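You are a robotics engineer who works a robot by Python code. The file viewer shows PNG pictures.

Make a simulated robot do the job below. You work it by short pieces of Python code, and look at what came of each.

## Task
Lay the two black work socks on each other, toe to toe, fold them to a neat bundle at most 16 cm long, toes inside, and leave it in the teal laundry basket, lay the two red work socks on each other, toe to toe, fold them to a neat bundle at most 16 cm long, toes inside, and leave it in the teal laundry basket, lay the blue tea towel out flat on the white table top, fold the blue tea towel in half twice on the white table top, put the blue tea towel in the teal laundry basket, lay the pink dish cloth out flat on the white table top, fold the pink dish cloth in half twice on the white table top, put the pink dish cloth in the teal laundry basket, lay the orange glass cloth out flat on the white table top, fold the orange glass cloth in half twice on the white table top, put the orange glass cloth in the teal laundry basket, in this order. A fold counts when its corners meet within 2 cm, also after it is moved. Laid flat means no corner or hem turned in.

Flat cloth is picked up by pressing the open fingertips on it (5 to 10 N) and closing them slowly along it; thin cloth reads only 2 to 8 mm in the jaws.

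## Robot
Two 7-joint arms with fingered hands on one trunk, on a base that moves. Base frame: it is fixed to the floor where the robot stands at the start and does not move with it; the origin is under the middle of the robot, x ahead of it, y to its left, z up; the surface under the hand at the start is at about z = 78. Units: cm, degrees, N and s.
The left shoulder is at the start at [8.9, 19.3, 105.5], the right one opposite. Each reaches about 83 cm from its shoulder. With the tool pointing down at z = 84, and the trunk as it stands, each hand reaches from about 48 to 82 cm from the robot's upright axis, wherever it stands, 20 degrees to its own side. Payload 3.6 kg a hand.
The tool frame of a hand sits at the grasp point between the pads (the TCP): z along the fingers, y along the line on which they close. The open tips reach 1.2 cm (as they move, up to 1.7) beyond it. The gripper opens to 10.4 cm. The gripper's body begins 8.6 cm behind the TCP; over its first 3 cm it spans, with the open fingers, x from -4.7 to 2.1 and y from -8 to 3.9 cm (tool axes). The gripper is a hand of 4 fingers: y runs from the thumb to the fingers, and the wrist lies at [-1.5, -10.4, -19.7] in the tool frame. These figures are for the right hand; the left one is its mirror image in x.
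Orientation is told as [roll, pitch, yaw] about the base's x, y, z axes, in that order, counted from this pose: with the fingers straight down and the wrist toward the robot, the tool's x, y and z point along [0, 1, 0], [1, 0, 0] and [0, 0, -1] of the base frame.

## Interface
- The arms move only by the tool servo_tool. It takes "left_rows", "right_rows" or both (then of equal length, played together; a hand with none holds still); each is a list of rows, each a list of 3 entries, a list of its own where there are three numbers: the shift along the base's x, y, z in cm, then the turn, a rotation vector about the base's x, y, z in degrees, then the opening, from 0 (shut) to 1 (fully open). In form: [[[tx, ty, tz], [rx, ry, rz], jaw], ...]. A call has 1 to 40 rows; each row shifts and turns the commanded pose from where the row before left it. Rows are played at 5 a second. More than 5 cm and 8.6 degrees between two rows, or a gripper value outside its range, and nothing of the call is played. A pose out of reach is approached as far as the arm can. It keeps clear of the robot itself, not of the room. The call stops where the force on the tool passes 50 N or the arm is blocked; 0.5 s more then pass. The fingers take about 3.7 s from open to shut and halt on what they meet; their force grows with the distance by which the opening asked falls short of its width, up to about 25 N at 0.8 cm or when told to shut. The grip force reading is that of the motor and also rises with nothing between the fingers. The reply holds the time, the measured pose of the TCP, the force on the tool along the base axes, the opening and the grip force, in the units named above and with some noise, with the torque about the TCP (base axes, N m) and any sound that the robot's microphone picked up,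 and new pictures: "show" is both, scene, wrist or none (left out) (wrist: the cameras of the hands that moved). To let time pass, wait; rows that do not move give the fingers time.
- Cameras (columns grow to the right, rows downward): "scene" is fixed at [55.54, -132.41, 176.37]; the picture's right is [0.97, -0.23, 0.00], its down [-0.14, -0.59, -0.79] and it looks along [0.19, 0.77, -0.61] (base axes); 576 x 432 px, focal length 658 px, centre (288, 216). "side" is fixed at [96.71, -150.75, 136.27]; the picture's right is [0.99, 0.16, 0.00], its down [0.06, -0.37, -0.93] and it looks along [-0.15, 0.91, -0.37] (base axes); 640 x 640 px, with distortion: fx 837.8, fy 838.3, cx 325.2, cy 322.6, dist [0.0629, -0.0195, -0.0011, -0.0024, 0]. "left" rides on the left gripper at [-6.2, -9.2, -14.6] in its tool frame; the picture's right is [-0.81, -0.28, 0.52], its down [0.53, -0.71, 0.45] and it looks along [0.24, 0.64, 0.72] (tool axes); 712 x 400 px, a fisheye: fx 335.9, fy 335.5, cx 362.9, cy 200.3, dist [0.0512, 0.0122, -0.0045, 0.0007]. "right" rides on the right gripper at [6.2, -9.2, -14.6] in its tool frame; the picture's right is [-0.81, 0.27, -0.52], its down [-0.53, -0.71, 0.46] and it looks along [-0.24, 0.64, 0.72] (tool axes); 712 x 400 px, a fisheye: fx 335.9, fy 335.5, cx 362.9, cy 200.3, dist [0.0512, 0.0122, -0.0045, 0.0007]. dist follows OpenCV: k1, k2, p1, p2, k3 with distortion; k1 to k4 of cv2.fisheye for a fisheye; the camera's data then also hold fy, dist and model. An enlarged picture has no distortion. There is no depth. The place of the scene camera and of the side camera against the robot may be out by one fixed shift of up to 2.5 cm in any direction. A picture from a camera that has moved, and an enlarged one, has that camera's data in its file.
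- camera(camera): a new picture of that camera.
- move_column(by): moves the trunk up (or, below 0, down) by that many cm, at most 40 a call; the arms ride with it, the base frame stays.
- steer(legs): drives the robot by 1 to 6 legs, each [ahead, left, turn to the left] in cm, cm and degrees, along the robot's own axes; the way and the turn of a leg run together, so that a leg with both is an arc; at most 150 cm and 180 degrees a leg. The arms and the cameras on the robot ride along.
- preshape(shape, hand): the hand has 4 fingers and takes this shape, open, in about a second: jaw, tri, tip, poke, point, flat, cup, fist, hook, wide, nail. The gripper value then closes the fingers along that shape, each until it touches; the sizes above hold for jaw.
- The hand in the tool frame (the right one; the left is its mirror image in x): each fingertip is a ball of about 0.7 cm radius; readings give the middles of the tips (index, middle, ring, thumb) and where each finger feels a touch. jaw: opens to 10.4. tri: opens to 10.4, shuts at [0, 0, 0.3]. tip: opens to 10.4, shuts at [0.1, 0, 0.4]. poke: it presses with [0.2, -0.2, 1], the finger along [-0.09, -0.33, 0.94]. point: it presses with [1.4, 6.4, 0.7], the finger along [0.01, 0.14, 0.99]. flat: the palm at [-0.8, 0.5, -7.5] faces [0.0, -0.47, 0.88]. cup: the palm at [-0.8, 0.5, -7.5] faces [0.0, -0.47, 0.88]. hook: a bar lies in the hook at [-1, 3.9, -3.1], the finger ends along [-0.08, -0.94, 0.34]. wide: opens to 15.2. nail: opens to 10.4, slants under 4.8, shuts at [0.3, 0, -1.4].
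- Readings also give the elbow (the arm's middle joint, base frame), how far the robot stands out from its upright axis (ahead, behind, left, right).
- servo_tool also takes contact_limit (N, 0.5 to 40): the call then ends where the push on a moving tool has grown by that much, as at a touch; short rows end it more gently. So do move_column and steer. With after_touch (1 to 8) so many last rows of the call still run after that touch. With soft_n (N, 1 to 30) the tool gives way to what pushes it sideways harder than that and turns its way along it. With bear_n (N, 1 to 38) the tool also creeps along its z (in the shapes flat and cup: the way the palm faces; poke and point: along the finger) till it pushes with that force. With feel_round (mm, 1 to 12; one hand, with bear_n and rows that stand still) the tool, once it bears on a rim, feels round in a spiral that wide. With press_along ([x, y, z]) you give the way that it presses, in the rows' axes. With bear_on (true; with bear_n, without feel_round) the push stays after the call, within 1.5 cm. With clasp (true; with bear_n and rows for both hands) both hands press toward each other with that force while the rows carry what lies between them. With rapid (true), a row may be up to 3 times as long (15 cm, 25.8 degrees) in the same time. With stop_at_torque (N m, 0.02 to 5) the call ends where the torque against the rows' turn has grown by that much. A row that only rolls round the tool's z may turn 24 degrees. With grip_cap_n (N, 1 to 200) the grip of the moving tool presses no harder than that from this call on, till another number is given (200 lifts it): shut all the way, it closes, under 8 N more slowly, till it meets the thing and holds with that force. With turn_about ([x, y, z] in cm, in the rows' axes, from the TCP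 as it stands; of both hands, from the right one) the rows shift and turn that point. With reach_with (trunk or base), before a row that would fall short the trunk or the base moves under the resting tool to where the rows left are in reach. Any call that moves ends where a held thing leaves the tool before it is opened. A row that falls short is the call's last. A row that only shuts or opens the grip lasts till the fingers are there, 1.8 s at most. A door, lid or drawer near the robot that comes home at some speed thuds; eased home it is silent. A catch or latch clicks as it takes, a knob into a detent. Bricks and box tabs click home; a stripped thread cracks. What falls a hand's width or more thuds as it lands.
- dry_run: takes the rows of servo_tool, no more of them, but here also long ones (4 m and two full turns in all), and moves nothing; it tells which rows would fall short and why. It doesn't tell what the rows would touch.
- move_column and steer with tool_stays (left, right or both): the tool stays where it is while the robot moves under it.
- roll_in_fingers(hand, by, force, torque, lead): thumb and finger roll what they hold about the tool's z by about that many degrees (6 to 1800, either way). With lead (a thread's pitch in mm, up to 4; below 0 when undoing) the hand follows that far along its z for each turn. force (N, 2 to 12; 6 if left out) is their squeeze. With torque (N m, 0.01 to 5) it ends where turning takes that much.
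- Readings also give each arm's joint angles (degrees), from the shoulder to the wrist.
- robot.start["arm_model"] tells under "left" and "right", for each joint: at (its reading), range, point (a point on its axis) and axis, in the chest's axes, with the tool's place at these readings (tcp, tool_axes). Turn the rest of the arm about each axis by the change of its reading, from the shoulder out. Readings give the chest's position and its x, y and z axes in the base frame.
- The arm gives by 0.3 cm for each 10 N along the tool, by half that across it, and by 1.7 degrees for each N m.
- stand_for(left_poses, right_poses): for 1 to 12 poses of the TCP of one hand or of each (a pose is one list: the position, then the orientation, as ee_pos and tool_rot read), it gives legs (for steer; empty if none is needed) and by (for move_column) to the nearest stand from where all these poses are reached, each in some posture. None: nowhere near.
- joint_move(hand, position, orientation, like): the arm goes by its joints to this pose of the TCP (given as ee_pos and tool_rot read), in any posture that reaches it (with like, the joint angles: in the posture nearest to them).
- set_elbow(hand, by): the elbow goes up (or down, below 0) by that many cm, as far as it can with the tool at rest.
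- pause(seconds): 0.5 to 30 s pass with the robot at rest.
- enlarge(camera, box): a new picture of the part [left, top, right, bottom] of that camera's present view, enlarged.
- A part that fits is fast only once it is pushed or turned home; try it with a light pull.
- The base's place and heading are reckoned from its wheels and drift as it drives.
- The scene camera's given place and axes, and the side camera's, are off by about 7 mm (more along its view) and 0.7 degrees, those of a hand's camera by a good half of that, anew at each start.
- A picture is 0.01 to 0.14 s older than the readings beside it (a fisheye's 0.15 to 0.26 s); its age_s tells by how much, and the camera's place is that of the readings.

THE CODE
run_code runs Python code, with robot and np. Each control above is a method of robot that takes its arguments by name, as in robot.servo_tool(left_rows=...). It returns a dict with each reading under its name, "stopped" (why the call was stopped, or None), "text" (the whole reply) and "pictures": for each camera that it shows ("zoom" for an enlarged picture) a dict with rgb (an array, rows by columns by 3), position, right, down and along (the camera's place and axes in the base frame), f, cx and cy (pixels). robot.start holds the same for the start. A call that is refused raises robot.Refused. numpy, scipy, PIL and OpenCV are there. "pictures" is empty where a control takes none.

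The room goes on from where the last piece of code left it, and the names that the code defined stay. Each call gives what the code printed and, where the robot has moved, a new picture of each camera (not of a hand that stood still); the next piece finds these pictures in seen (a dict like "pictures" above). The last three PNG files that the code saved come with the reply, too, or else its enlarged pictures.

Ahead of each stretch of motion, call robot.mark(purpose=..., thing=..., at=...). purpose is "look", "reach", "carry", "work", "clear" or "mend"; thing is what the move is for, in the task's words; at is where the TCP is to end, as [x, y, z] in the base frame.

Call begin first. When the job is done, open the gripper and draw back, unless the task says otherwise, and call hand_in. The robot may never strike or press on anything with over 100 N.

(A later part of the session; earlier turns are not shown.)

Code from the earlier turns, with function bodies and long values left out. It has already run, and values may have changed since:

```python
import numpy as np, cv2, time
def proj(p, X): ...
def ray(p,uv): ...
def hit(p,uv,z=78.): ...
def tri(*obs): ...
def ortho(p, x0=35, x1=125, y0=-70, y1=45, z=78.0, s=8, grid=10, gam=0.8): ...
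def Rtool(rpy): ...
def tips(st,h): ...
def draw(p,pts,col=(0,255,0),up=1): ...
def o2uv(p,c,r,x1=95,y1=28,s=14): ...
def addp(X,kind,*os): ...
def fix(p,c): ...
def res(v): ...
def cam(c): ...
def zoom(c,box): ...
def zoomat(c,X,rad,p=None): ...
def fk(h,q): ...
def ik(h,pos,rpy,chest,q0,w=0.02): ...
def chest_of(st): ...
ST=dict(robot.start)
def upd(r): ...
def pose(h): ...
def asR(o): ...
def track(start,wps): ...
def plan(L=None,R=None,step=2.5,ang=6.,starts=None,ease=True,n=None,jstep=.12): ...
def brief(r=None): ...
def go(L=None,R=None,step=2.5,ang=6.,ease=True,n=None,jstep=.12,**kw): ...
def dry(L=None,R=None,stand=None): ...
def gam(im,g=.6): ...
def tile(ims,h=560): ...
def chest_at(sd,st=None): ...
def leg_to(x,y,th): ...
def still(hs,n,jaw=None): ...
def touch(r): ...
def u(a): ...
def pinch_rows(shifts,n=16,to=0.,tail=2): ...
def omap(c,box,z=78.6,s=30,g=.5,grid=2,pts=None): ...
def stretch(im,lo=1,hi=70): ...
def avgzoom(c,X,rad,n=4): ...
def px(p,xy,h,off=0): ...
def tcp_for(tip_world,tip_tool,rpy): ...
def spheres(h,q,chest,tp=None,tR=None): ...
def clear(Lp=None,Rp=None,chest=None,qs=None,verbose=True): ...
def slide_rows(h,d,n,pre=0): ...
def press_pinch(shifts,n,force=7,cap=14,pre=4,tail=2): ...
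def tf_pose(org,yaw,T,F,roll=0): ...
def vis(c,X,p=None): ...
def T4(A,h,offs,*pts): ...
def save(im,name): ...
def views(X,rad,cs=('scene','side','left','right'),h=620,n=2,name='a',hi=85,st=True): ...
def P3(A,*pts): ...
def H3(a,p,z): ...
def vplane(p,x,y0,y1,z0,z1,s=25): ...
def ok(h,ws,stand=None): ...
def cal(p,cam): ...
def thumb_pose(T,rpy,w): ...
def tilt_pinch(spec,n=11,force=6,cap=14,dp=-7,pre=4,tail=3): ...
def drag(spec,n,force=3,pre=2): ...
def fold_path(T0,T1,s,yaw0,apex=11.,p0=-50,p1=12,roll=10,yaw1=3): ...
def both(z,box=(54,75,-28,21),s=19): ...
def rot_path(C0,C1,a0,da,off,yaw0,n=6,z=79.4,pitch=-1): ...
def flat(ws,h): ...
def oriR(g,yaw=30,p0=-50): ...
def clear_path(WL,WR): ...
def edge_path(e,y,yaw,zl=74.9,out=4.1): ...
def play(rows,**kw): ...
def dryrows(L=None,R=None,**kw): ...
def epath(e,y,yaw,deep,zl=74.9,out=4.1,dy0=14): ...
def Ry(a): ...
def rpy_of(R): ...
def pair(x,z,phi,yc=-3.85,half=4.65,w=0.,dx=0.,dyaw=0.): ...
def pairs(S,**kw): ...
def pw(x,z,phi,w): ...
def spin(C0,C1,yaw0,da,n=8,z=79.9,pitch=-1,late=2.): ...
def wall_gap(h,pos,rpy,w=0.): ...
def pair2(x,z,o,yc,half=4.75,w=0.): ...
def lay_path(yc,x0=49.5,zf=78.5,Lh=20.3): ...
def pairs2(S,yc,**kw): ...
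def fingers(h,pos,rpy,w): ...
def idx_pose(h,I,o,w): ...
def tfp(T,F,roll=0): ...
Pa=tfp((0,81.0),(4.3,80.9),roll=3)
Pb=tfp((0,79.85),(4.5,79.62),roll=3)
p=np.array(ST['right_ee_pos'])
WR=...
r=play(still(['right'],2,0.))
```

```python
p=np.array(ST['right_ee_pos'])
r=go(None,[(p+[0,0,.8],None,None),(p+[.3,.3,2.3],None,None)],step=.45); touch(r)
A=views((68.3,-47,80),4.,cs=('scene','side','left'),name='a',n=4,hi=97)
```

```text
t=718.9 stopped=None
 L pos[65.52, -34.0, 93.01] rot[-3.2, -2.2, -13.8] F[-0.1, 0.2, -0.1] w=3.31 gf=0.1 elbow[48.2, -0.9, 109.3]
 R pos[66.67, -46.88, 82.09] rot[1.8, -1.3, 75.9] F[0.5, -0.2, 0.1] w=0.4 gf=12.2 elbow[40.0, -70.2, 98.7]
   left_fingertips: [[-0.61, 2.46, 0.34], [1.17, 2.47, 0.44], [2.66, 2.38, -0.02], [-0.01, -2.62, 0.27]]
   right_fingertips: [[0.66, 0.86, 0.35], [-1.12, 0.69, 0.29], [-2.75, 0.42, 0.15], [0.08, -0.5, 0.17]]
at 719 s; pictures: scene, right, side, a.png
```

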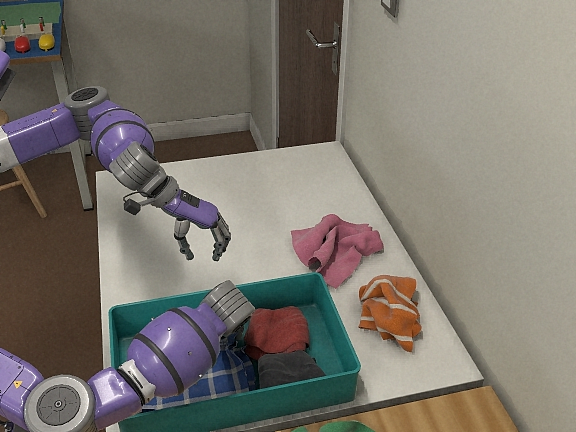

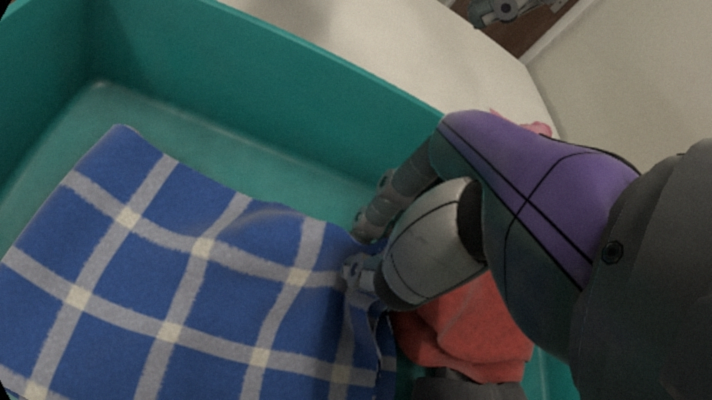

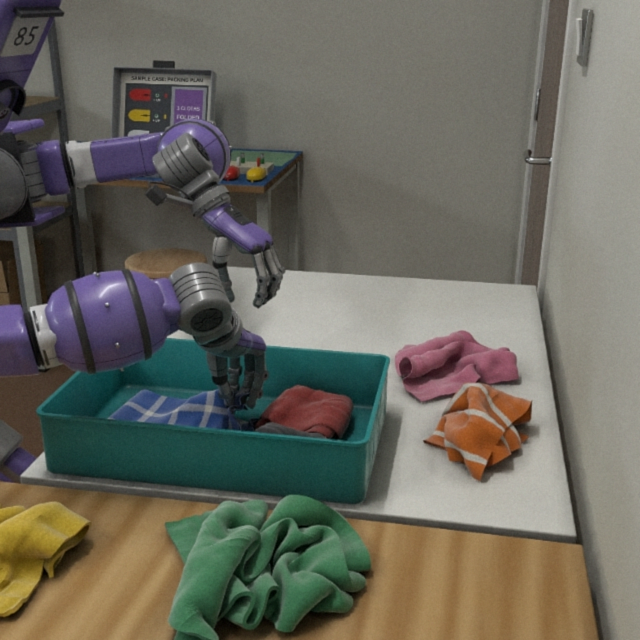

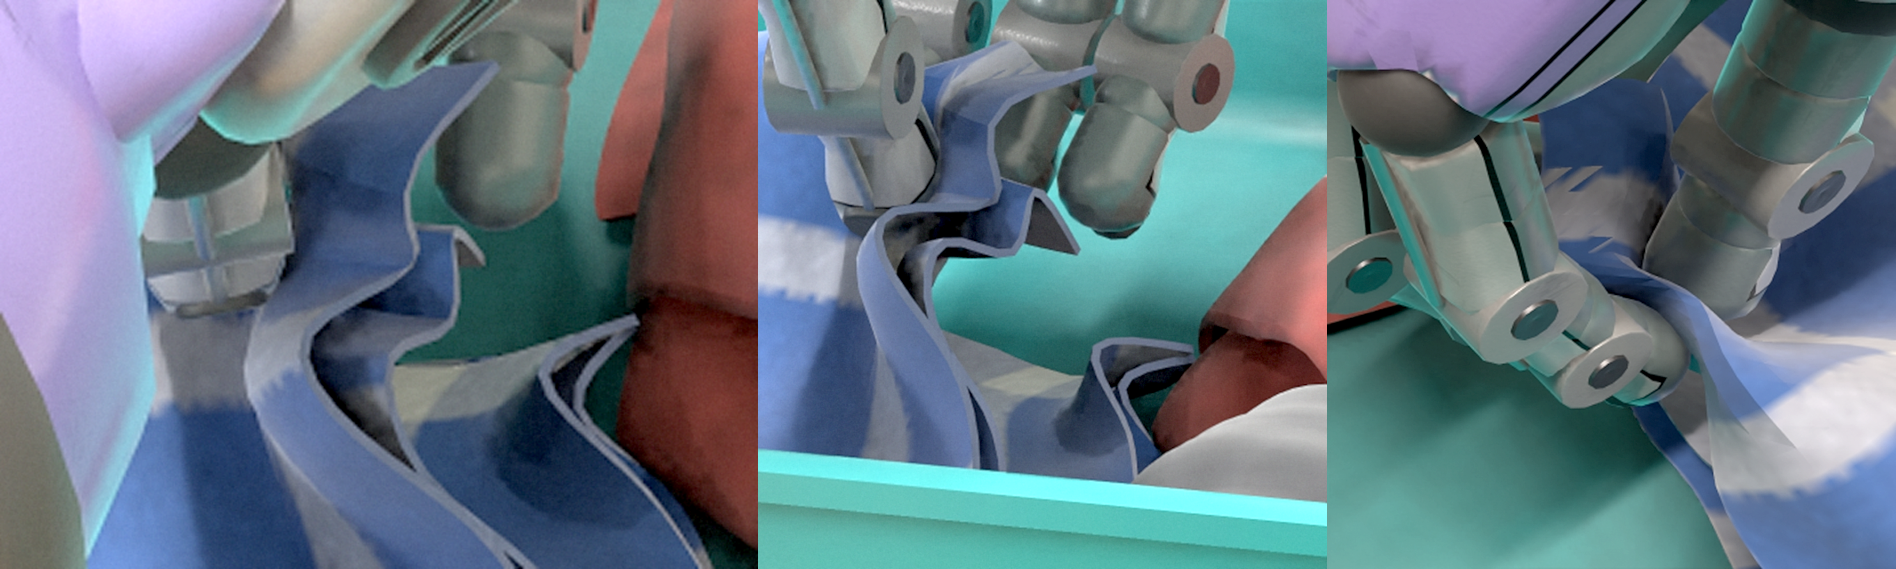

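```python
print('c1',P3(A,(497,65),(1094,70)),'c2',P3(A,(484,264),(1078,252)),'c3',P3(A,(637,320),(1192,350)),'ringtip',P3(A,(497,165),(1105,185)),tips(ST,'right').round(2).tolist())
save(np.hstack([both(79.0,box=(46,74,-62,-38),s=26),omap('scene',(46,74,-62,-40),z=79.0,s=26,g=.6)]),'c')
```

```text
c1 (array([ 69.46, -47.91,  83.8 ]), [0.07, 0.07]) c2 (array([ 69.18, -48.1 ,  81.12]), [0.05, 0.05]) c3 (array([ 70.73, -48.08,  79.77]), [0.06, 0.06]) ringtip (array([ 69.45, -47.52,  81.88]), [0.07, 0.07]) [[66.23, -45.88, 81.78], [67.92, -46.47, 81.78], [69.43, -47.14, 81.86], [66.47, -47.34, 81.91]]
at 719 s; pictures: c.png
```

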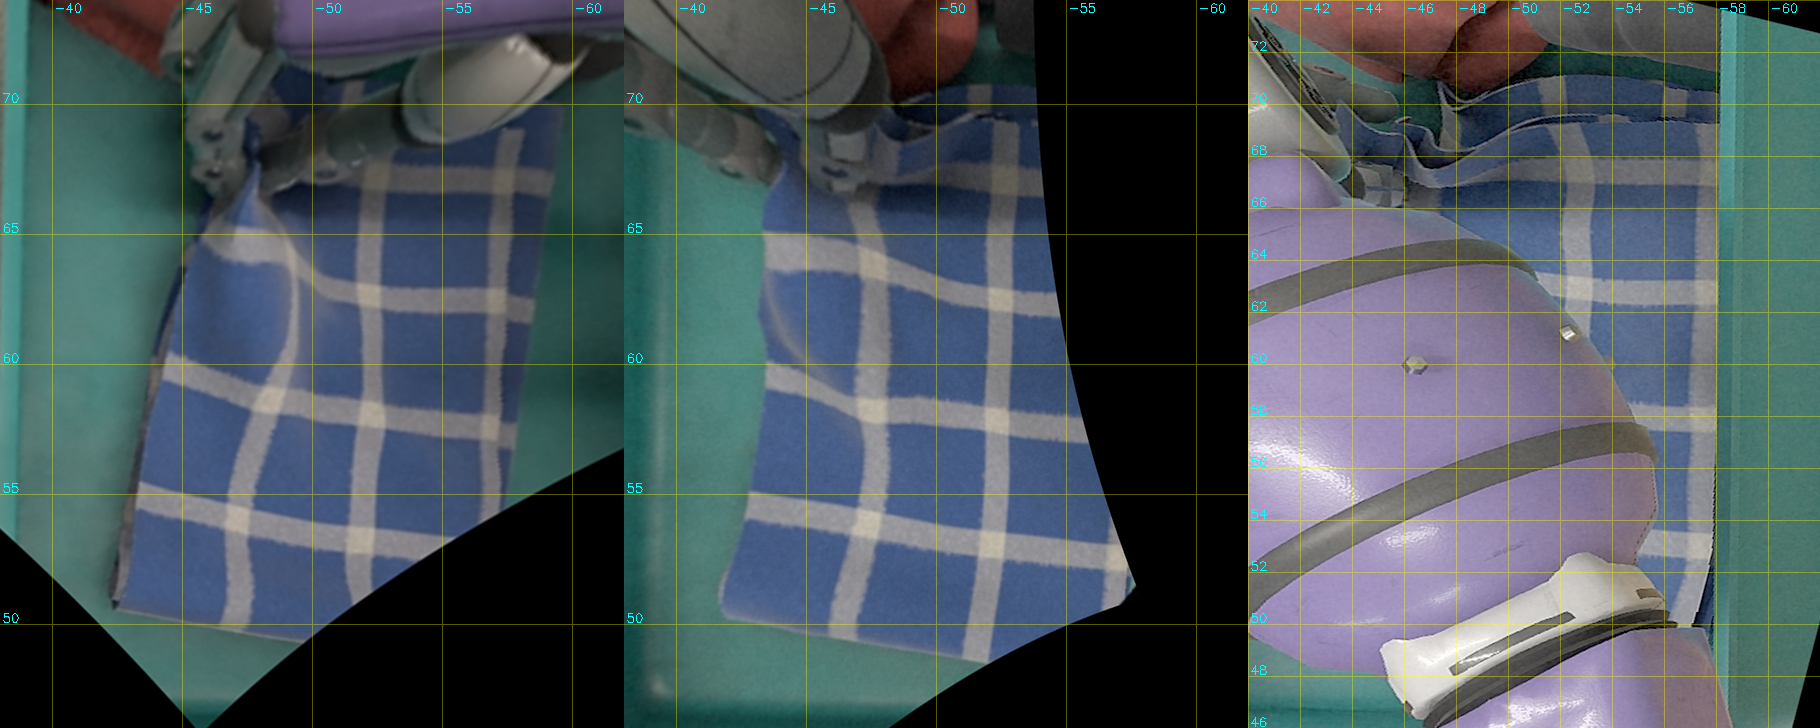

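```python
oL=[10,-1,-5]
WR=[((65.6,-48.4,84.),None,None),((63.9,-50.,85.8),None,None),((63.9,-50.,85.8),None,None)]
WL=[((61.,-38.5,93.),[2,-2,-10],.15),((57.3,-42.6,90.),oL,0.),((57.,-43.,85.5),oL,0.)]
Pp=((57.,-43.8,79.8),oL,0.); Pq=((55.5,-43.6,79.8),oL,0.)
clear_path(WL+[Pp,Pq],WR+[WR[-1],((66,-48.5,83),None)]); print([wall_gap('left',p[0],p[1],0) for p in WL+[Pp,Pq]]); print(fingers('left',Pp[0],oL,0).tolist())
print(dryrows(WL+[Pp,Pq],WR+[WR[-1]]*2,step=1.5))
```

```text
(2.7, 'fingers', 'knuckle') (0.7, 'fingers', 'knuckle') (-0.5, 'fingers', 'fingers') (0.9, 'knuckle', 'fingers') (2.6, 'fingers', 'fingers') 
[(4.8, 'thumbtip', 'y1'), (2.8, 'ringtip', 'y1'), (0.7, 'ringtip', 'y1'), (1.5, 'ringtip', 'y1'), (1.3, 'ringtip', 'y1')]
[[57.7, -44.4, 79.3], [57.8, -42.7, 79.6], [58.0, -41.2, 80.3], [56.2, -43.7, 79.5], [60.1, -41.6, 83.7]]
N=18 every row is in reach
at 719 s; pictures: scene, side
```

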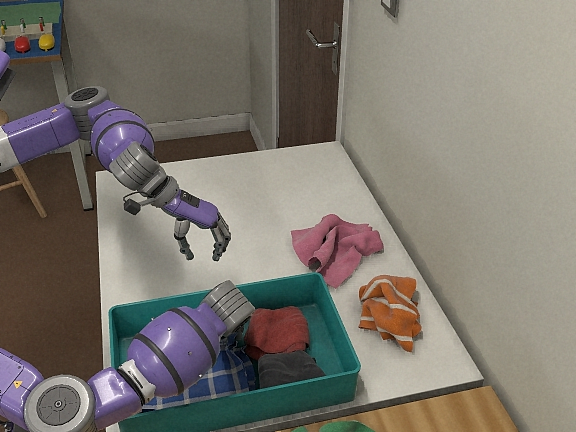

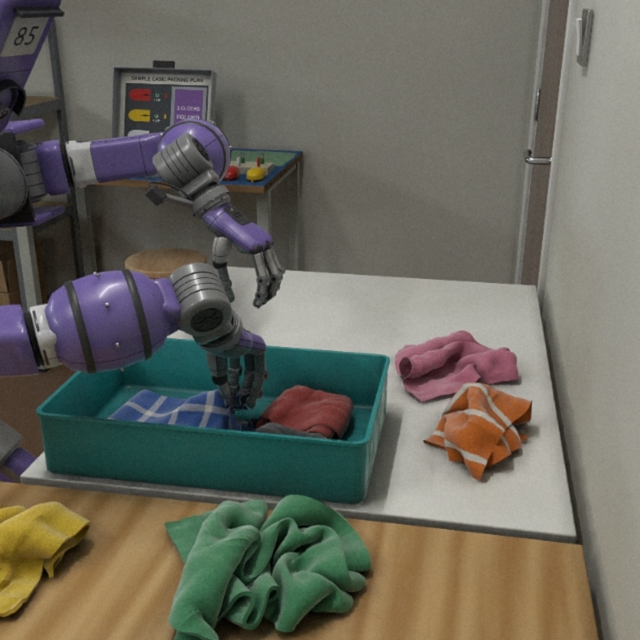

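```python
oR=[2,-1,70]
WR=[((65.9,-48.4,83.4),[2,-1,73],None),((64.7,-50.2,84.3),oR,None)]
WL=[((60.,-37.5,93.),[2,-2,-10],.15),((55.5,-42.,91.),[8,-3,-5],0.)]
clear_path(WL+[((55.8,-43.,85.5),[10,-3,-5]),((56.,-43.7,79.8),[10,-3,-5])],WR+[WR[-1]]*2)
r=go(WL,WR,step=1.2,ang=4.,jstep=.05); touch(r)
A=views((56.5,-44.5,80),6,cs=('side','left','right'),name='a',n=3,hi=97)
save(both(78.8,box=(46,74,-62,-38),s=34),'c')
```

```text
(5.5, 'fingers', 'knuckle') (3.3, 'fingers', 'knuckle') (1.9, 'fingers', 'fingers') (2.4, 'fingers', 'fingers') 
t=722.1 stopped=None
 L pos[55.5, -42.02, 90.99] rot[8.1, -2.8, -5.1] F[-0.2, 0.2, -0.2] w=0.0 gf=7.3 elbow[49.7, -13.9, 111.3]
 R pos[64.67, -50.2, 84.33] rot[2.2, -1.2, 70.3] F[0.4, -0.2, 0.1] w=0.4 gf=12.1 elbow[37.1, -73.29, 99.7]
   left_fingertips: [[-0.6, 0.43, 0.47], [1.09, 0.51, 0.41], [2.71, 0.25, -0.02], [0.01, -0.72, 0.33]]
   right_fingertips: [[0.66, 0.86, 0.35], [-1.12, 0.69, 0.29], [-2.75, 0.42, 0.15], [0.08, -0.5, 0.17]]
at 722 s; pictures: scene, right, left, side, a.png, c.png
```

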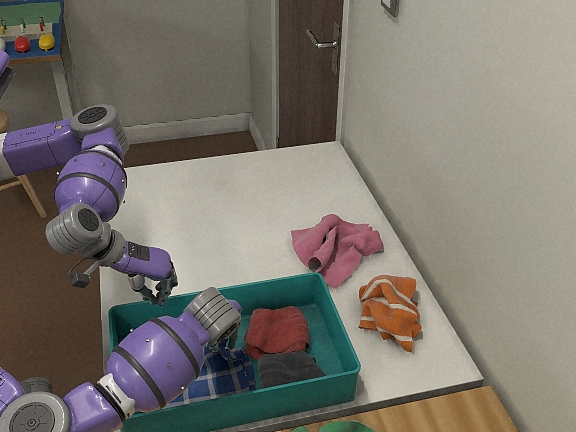

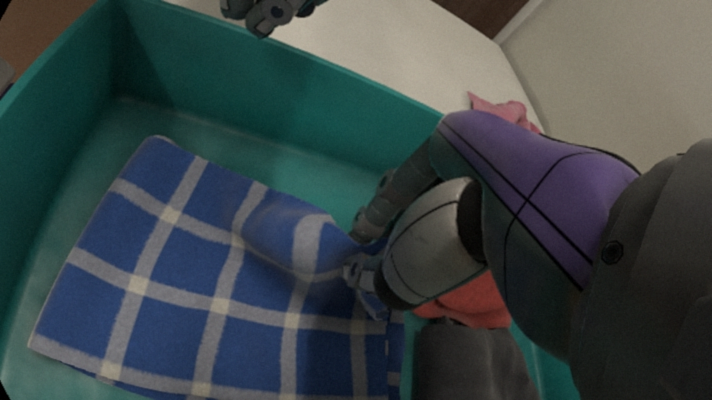

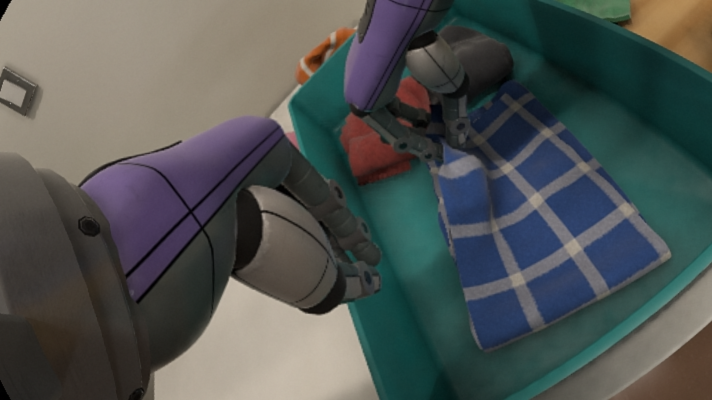

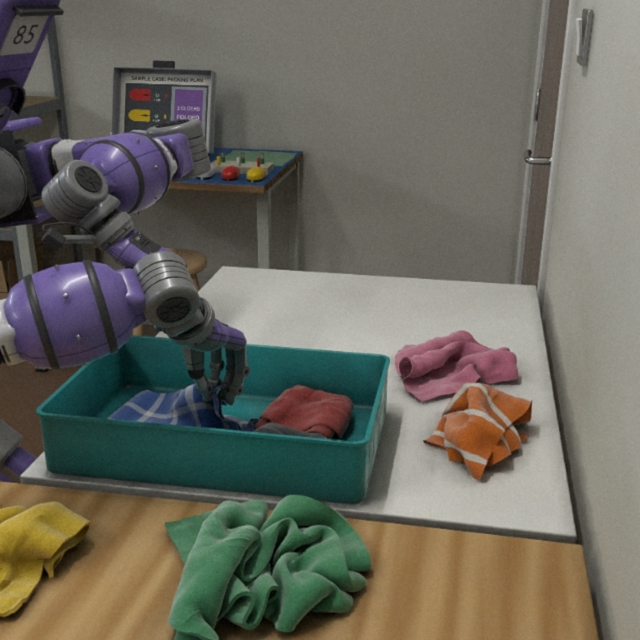

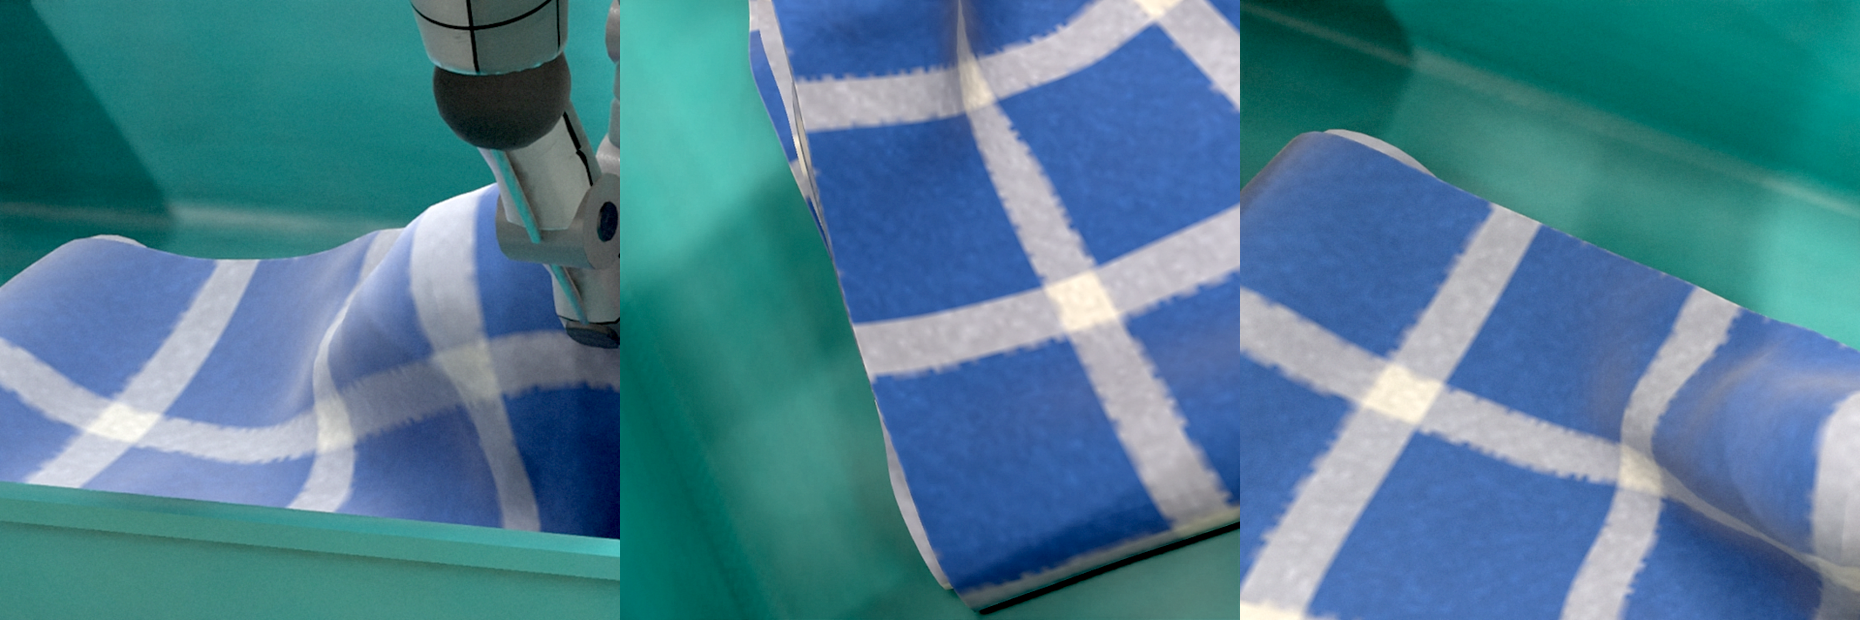

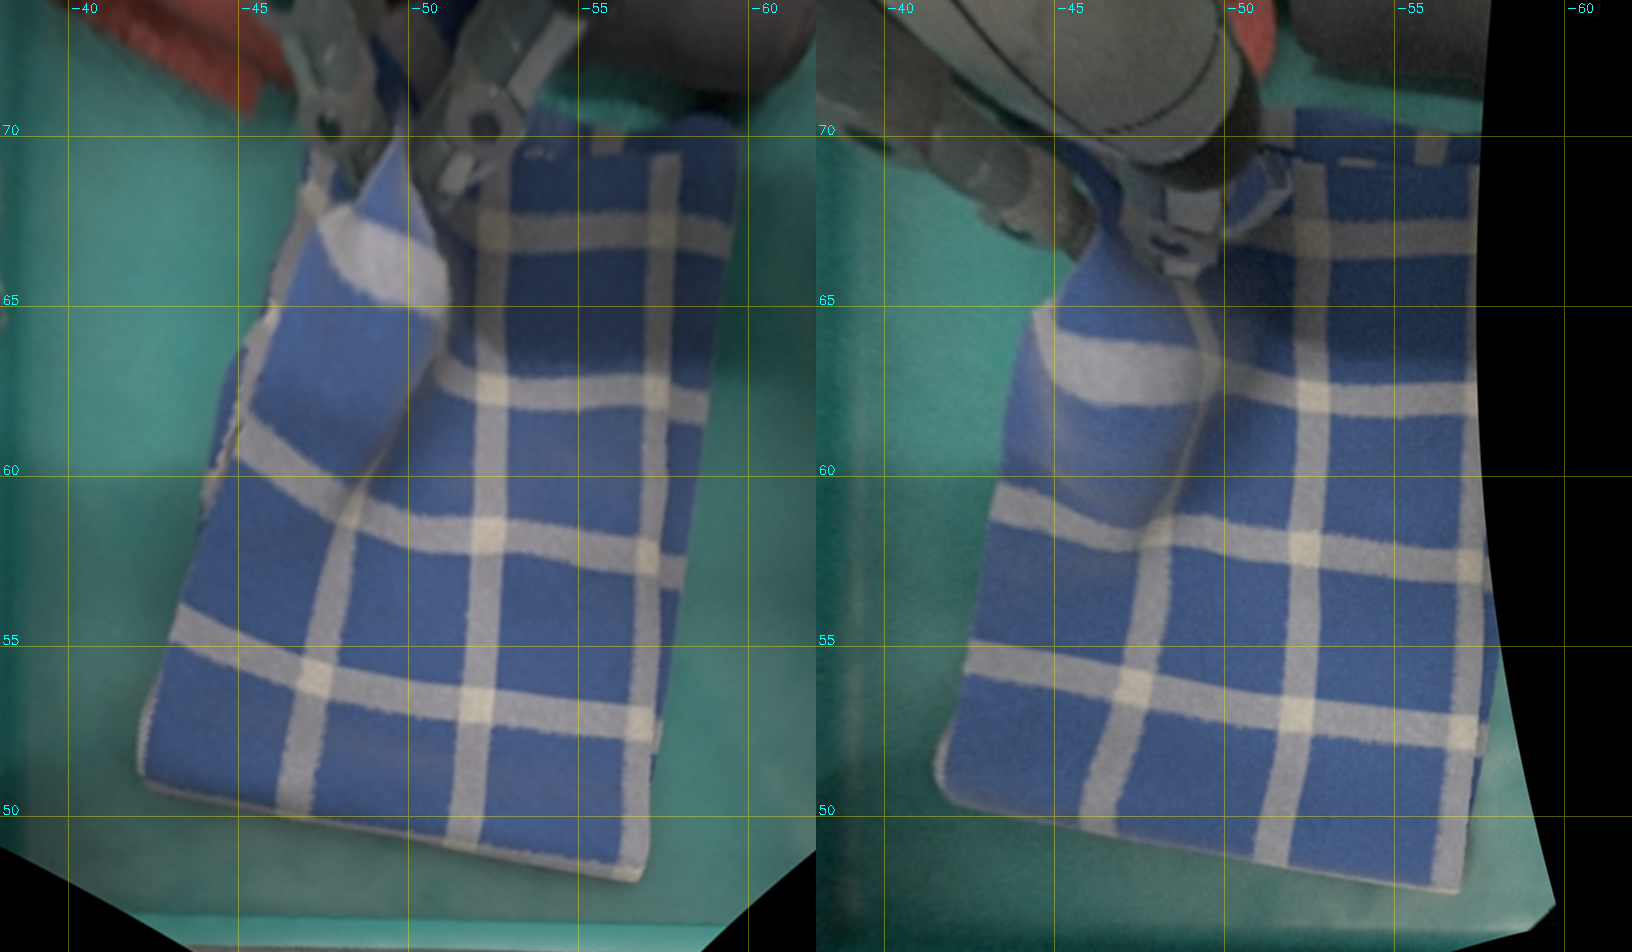

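```python
b0=ortho(cam('left'),46,74,-62,-38,z=78.8,s=30,grid=2,gam=.7)
r=go(None,[((66.0,-50.6,85.3),None,None)],step=.5); touch(r)
A=views((56.5,-44.5,80),6,cs=('side','left','right'),name='a',n=3,hi=97)
b1=ortho(cam('left'),46,74,-62,-38,z=78.8,s=30,grid=2,gam=.7); save(np.hstack([b0,b1]),'c')
```

```text
t=723.5 stopped=None
 L pos[55.5, -42.02, 91.01] rot[8.1, -2.8, -5.1] F[-0.3, 0.2, -0.2] w=0.0 gf=3.3 elbow[49.7, -13.9, 111.3]
 R pos[65.97, -50.58, 85.27] rot[2.2, -1.2, 70.3] F[0.5, -0.2, 0.1] w=0.4 gf=12.0 elbow[38.0, -72.5, 100.1]
   left_fingertips: [[-0.63, 0.35, 0.57], [1.12, 0.26, 0.42], [2.71, 0.25, -0.02], [0.07, -0.63, 0.3]]
   right_fingertips: [[0.66, 0.86, 0.35], [-1.12, 0.69, 0.29], [-2.75, 0.42, 0.15], [0.08, -0.5, 0.17]]
at 728 s; pictures: scene, right, side, a.png, c.png
```

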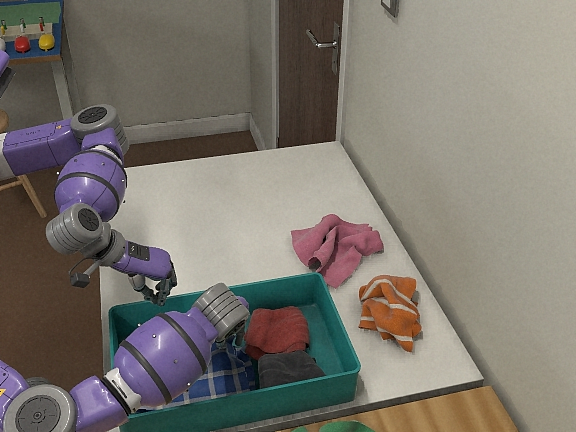

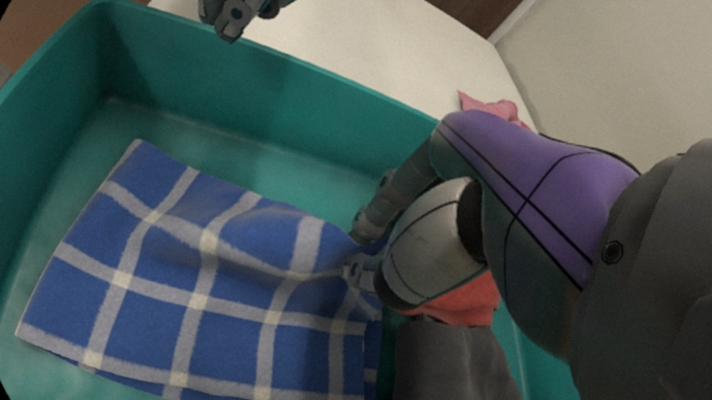

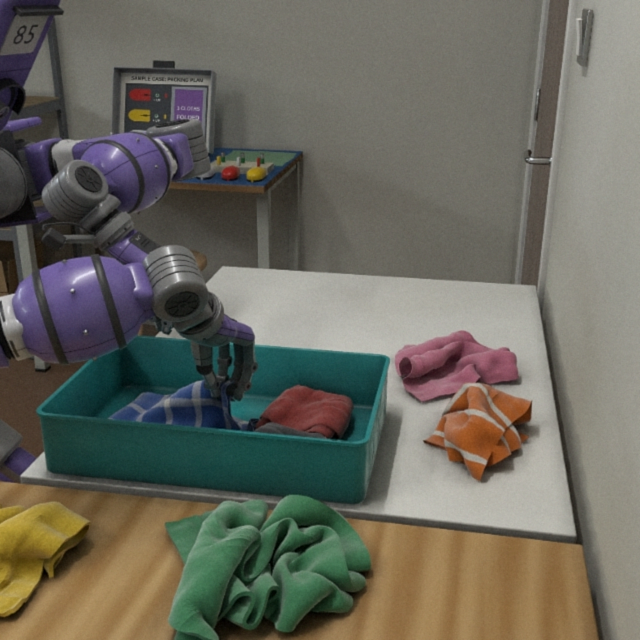

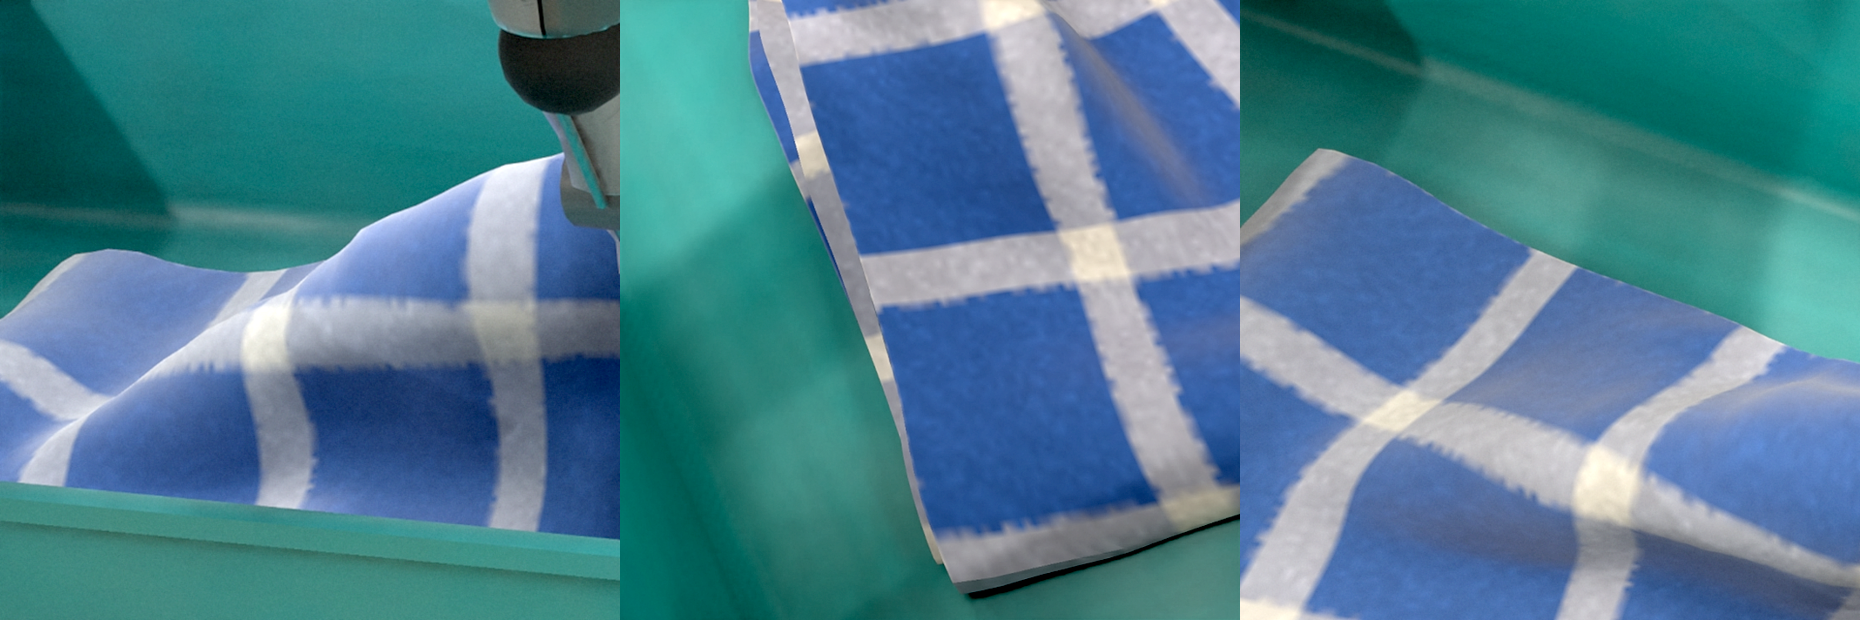

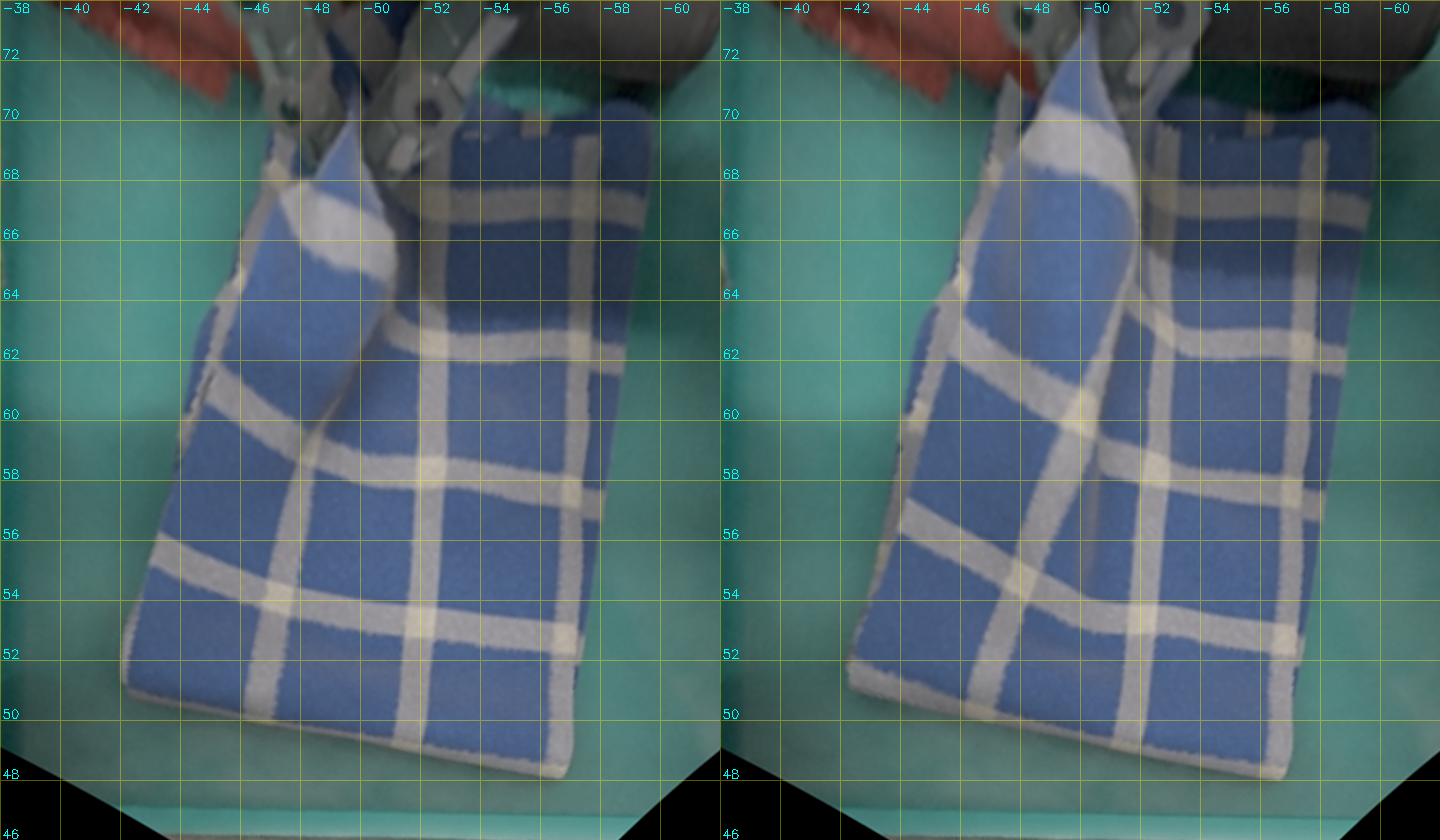

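```python
A=views((62,-45.3,80),4.5,cs=('left',),name='a',n=4,hi=99,h=1000)
B=views((69,-49,81.5),5,cs=('scene','side','left'),name='b',n=4,hi=97)
```

```text
at 736 s; pictures: a.png, b.png
```

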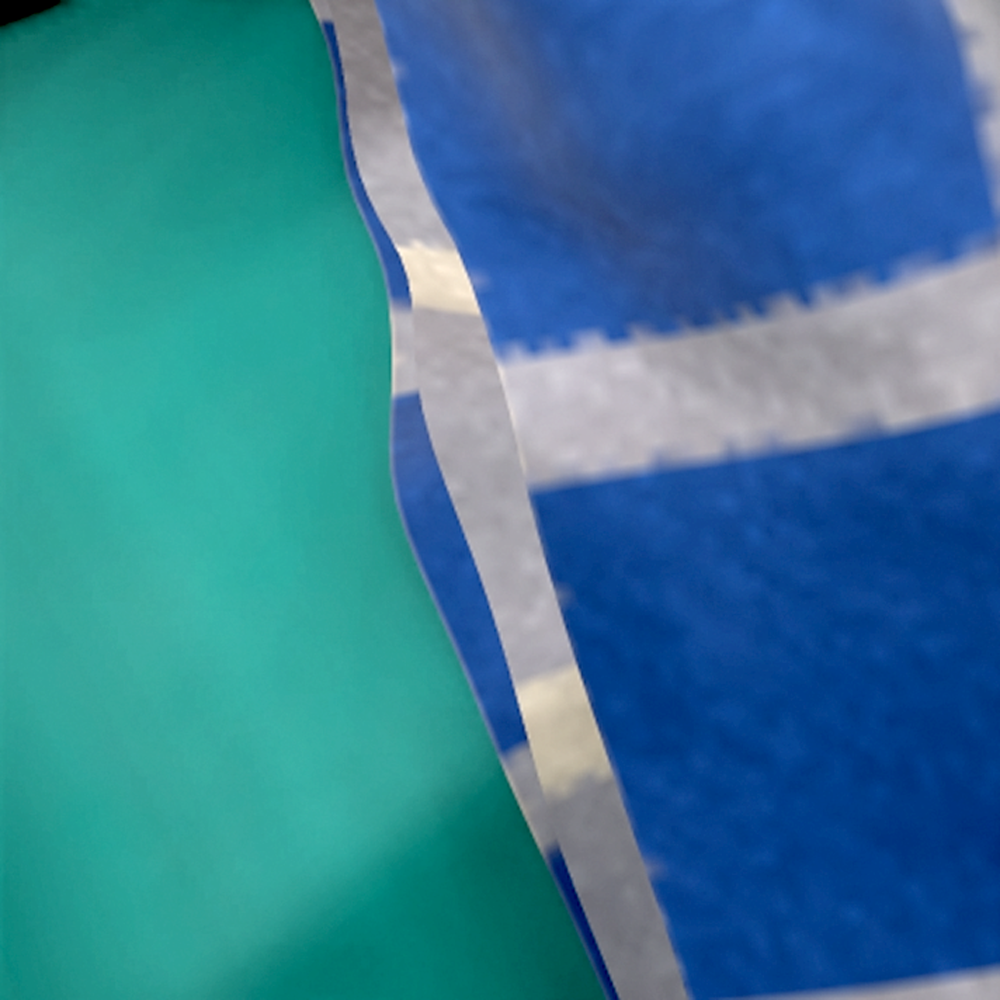

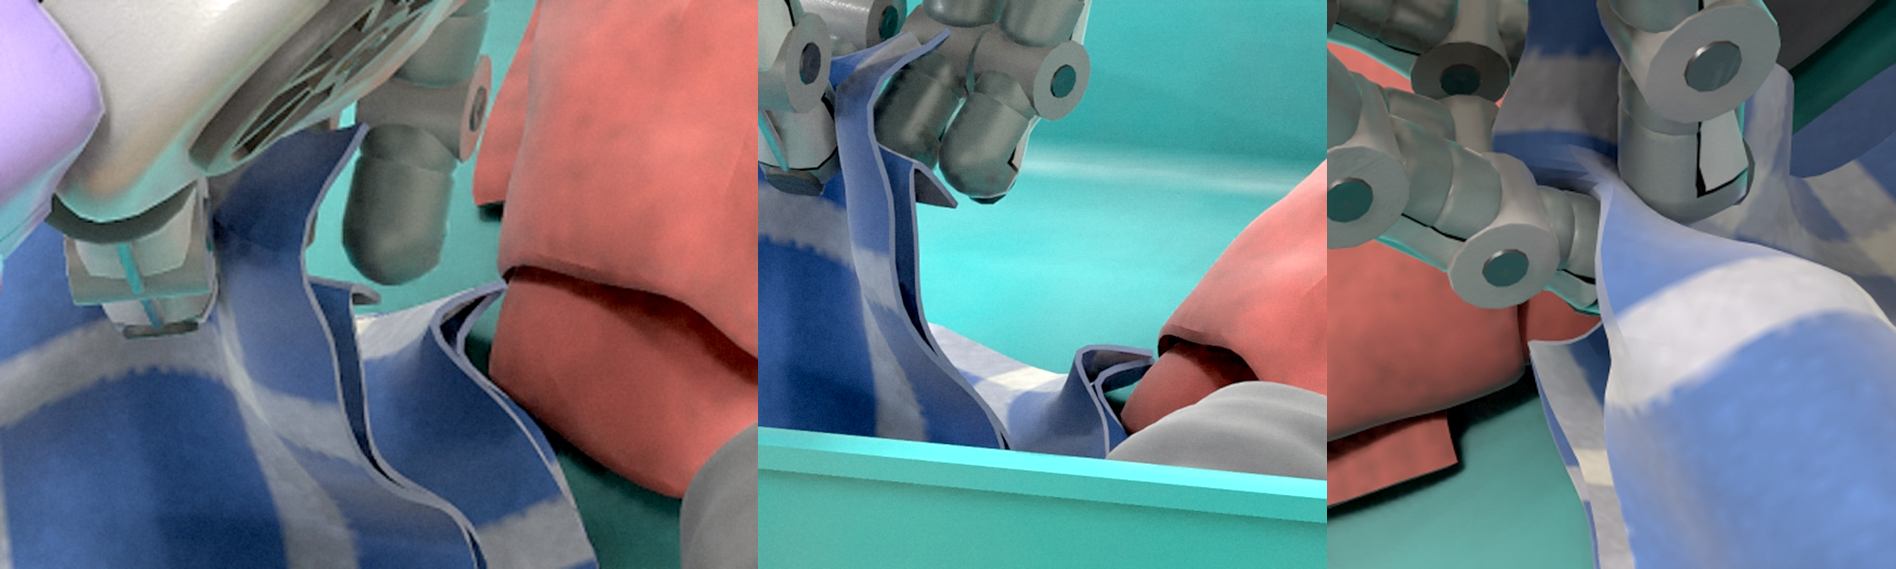

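```python
b0=b1
r=go(None,[((67.0,-50.0,83.8),[2,-1,74],None),((67.8,-49.3,82.0),[2,-1,78],None)],step=.5); touch(r)
B=views((69.5,-48.5,80.8),4,cs=('scene','side','left'),name='b',n=2,hi=97)
b1=ortho(cam('left'),46,74,-62,-38,z=78.8,s=30,grid=2,gam=.7); save(np.hstack([b0,b1]),'c')
```

```text
t=740.9 stopped=None
 L pos[55.49, -42.0, 91.0] rot[8.1, -2.8, -5.1] F[-0.3, 0.1, -0.2] w=0.0 gf=3.0 elbow[49.6, -13.9, 111.7]
 R pos[67.75, -49.32, 82.04] rot[1.9, -0.9, 77.7] F[0.4, -0.2, 0.1] w=0.4 gf=12.0 elbow[40.4, -69.9, 99.1]
   left_fingertips: [[-0.76, 0.4, 0.49], [1.12, 0.26, 0.42], [2.71, 0.25, -0.02], [0.01, -0.61, 0.34]]
   right_fingertips: [[0.66, 0.86, 0.35], [-1.12, 0.69, 0.29], [-2.75, 0.42, 0.15], [0.08, -0.5, 0.17]]
at 745 s; pictures: scene, right, side, b.png, c.png
```

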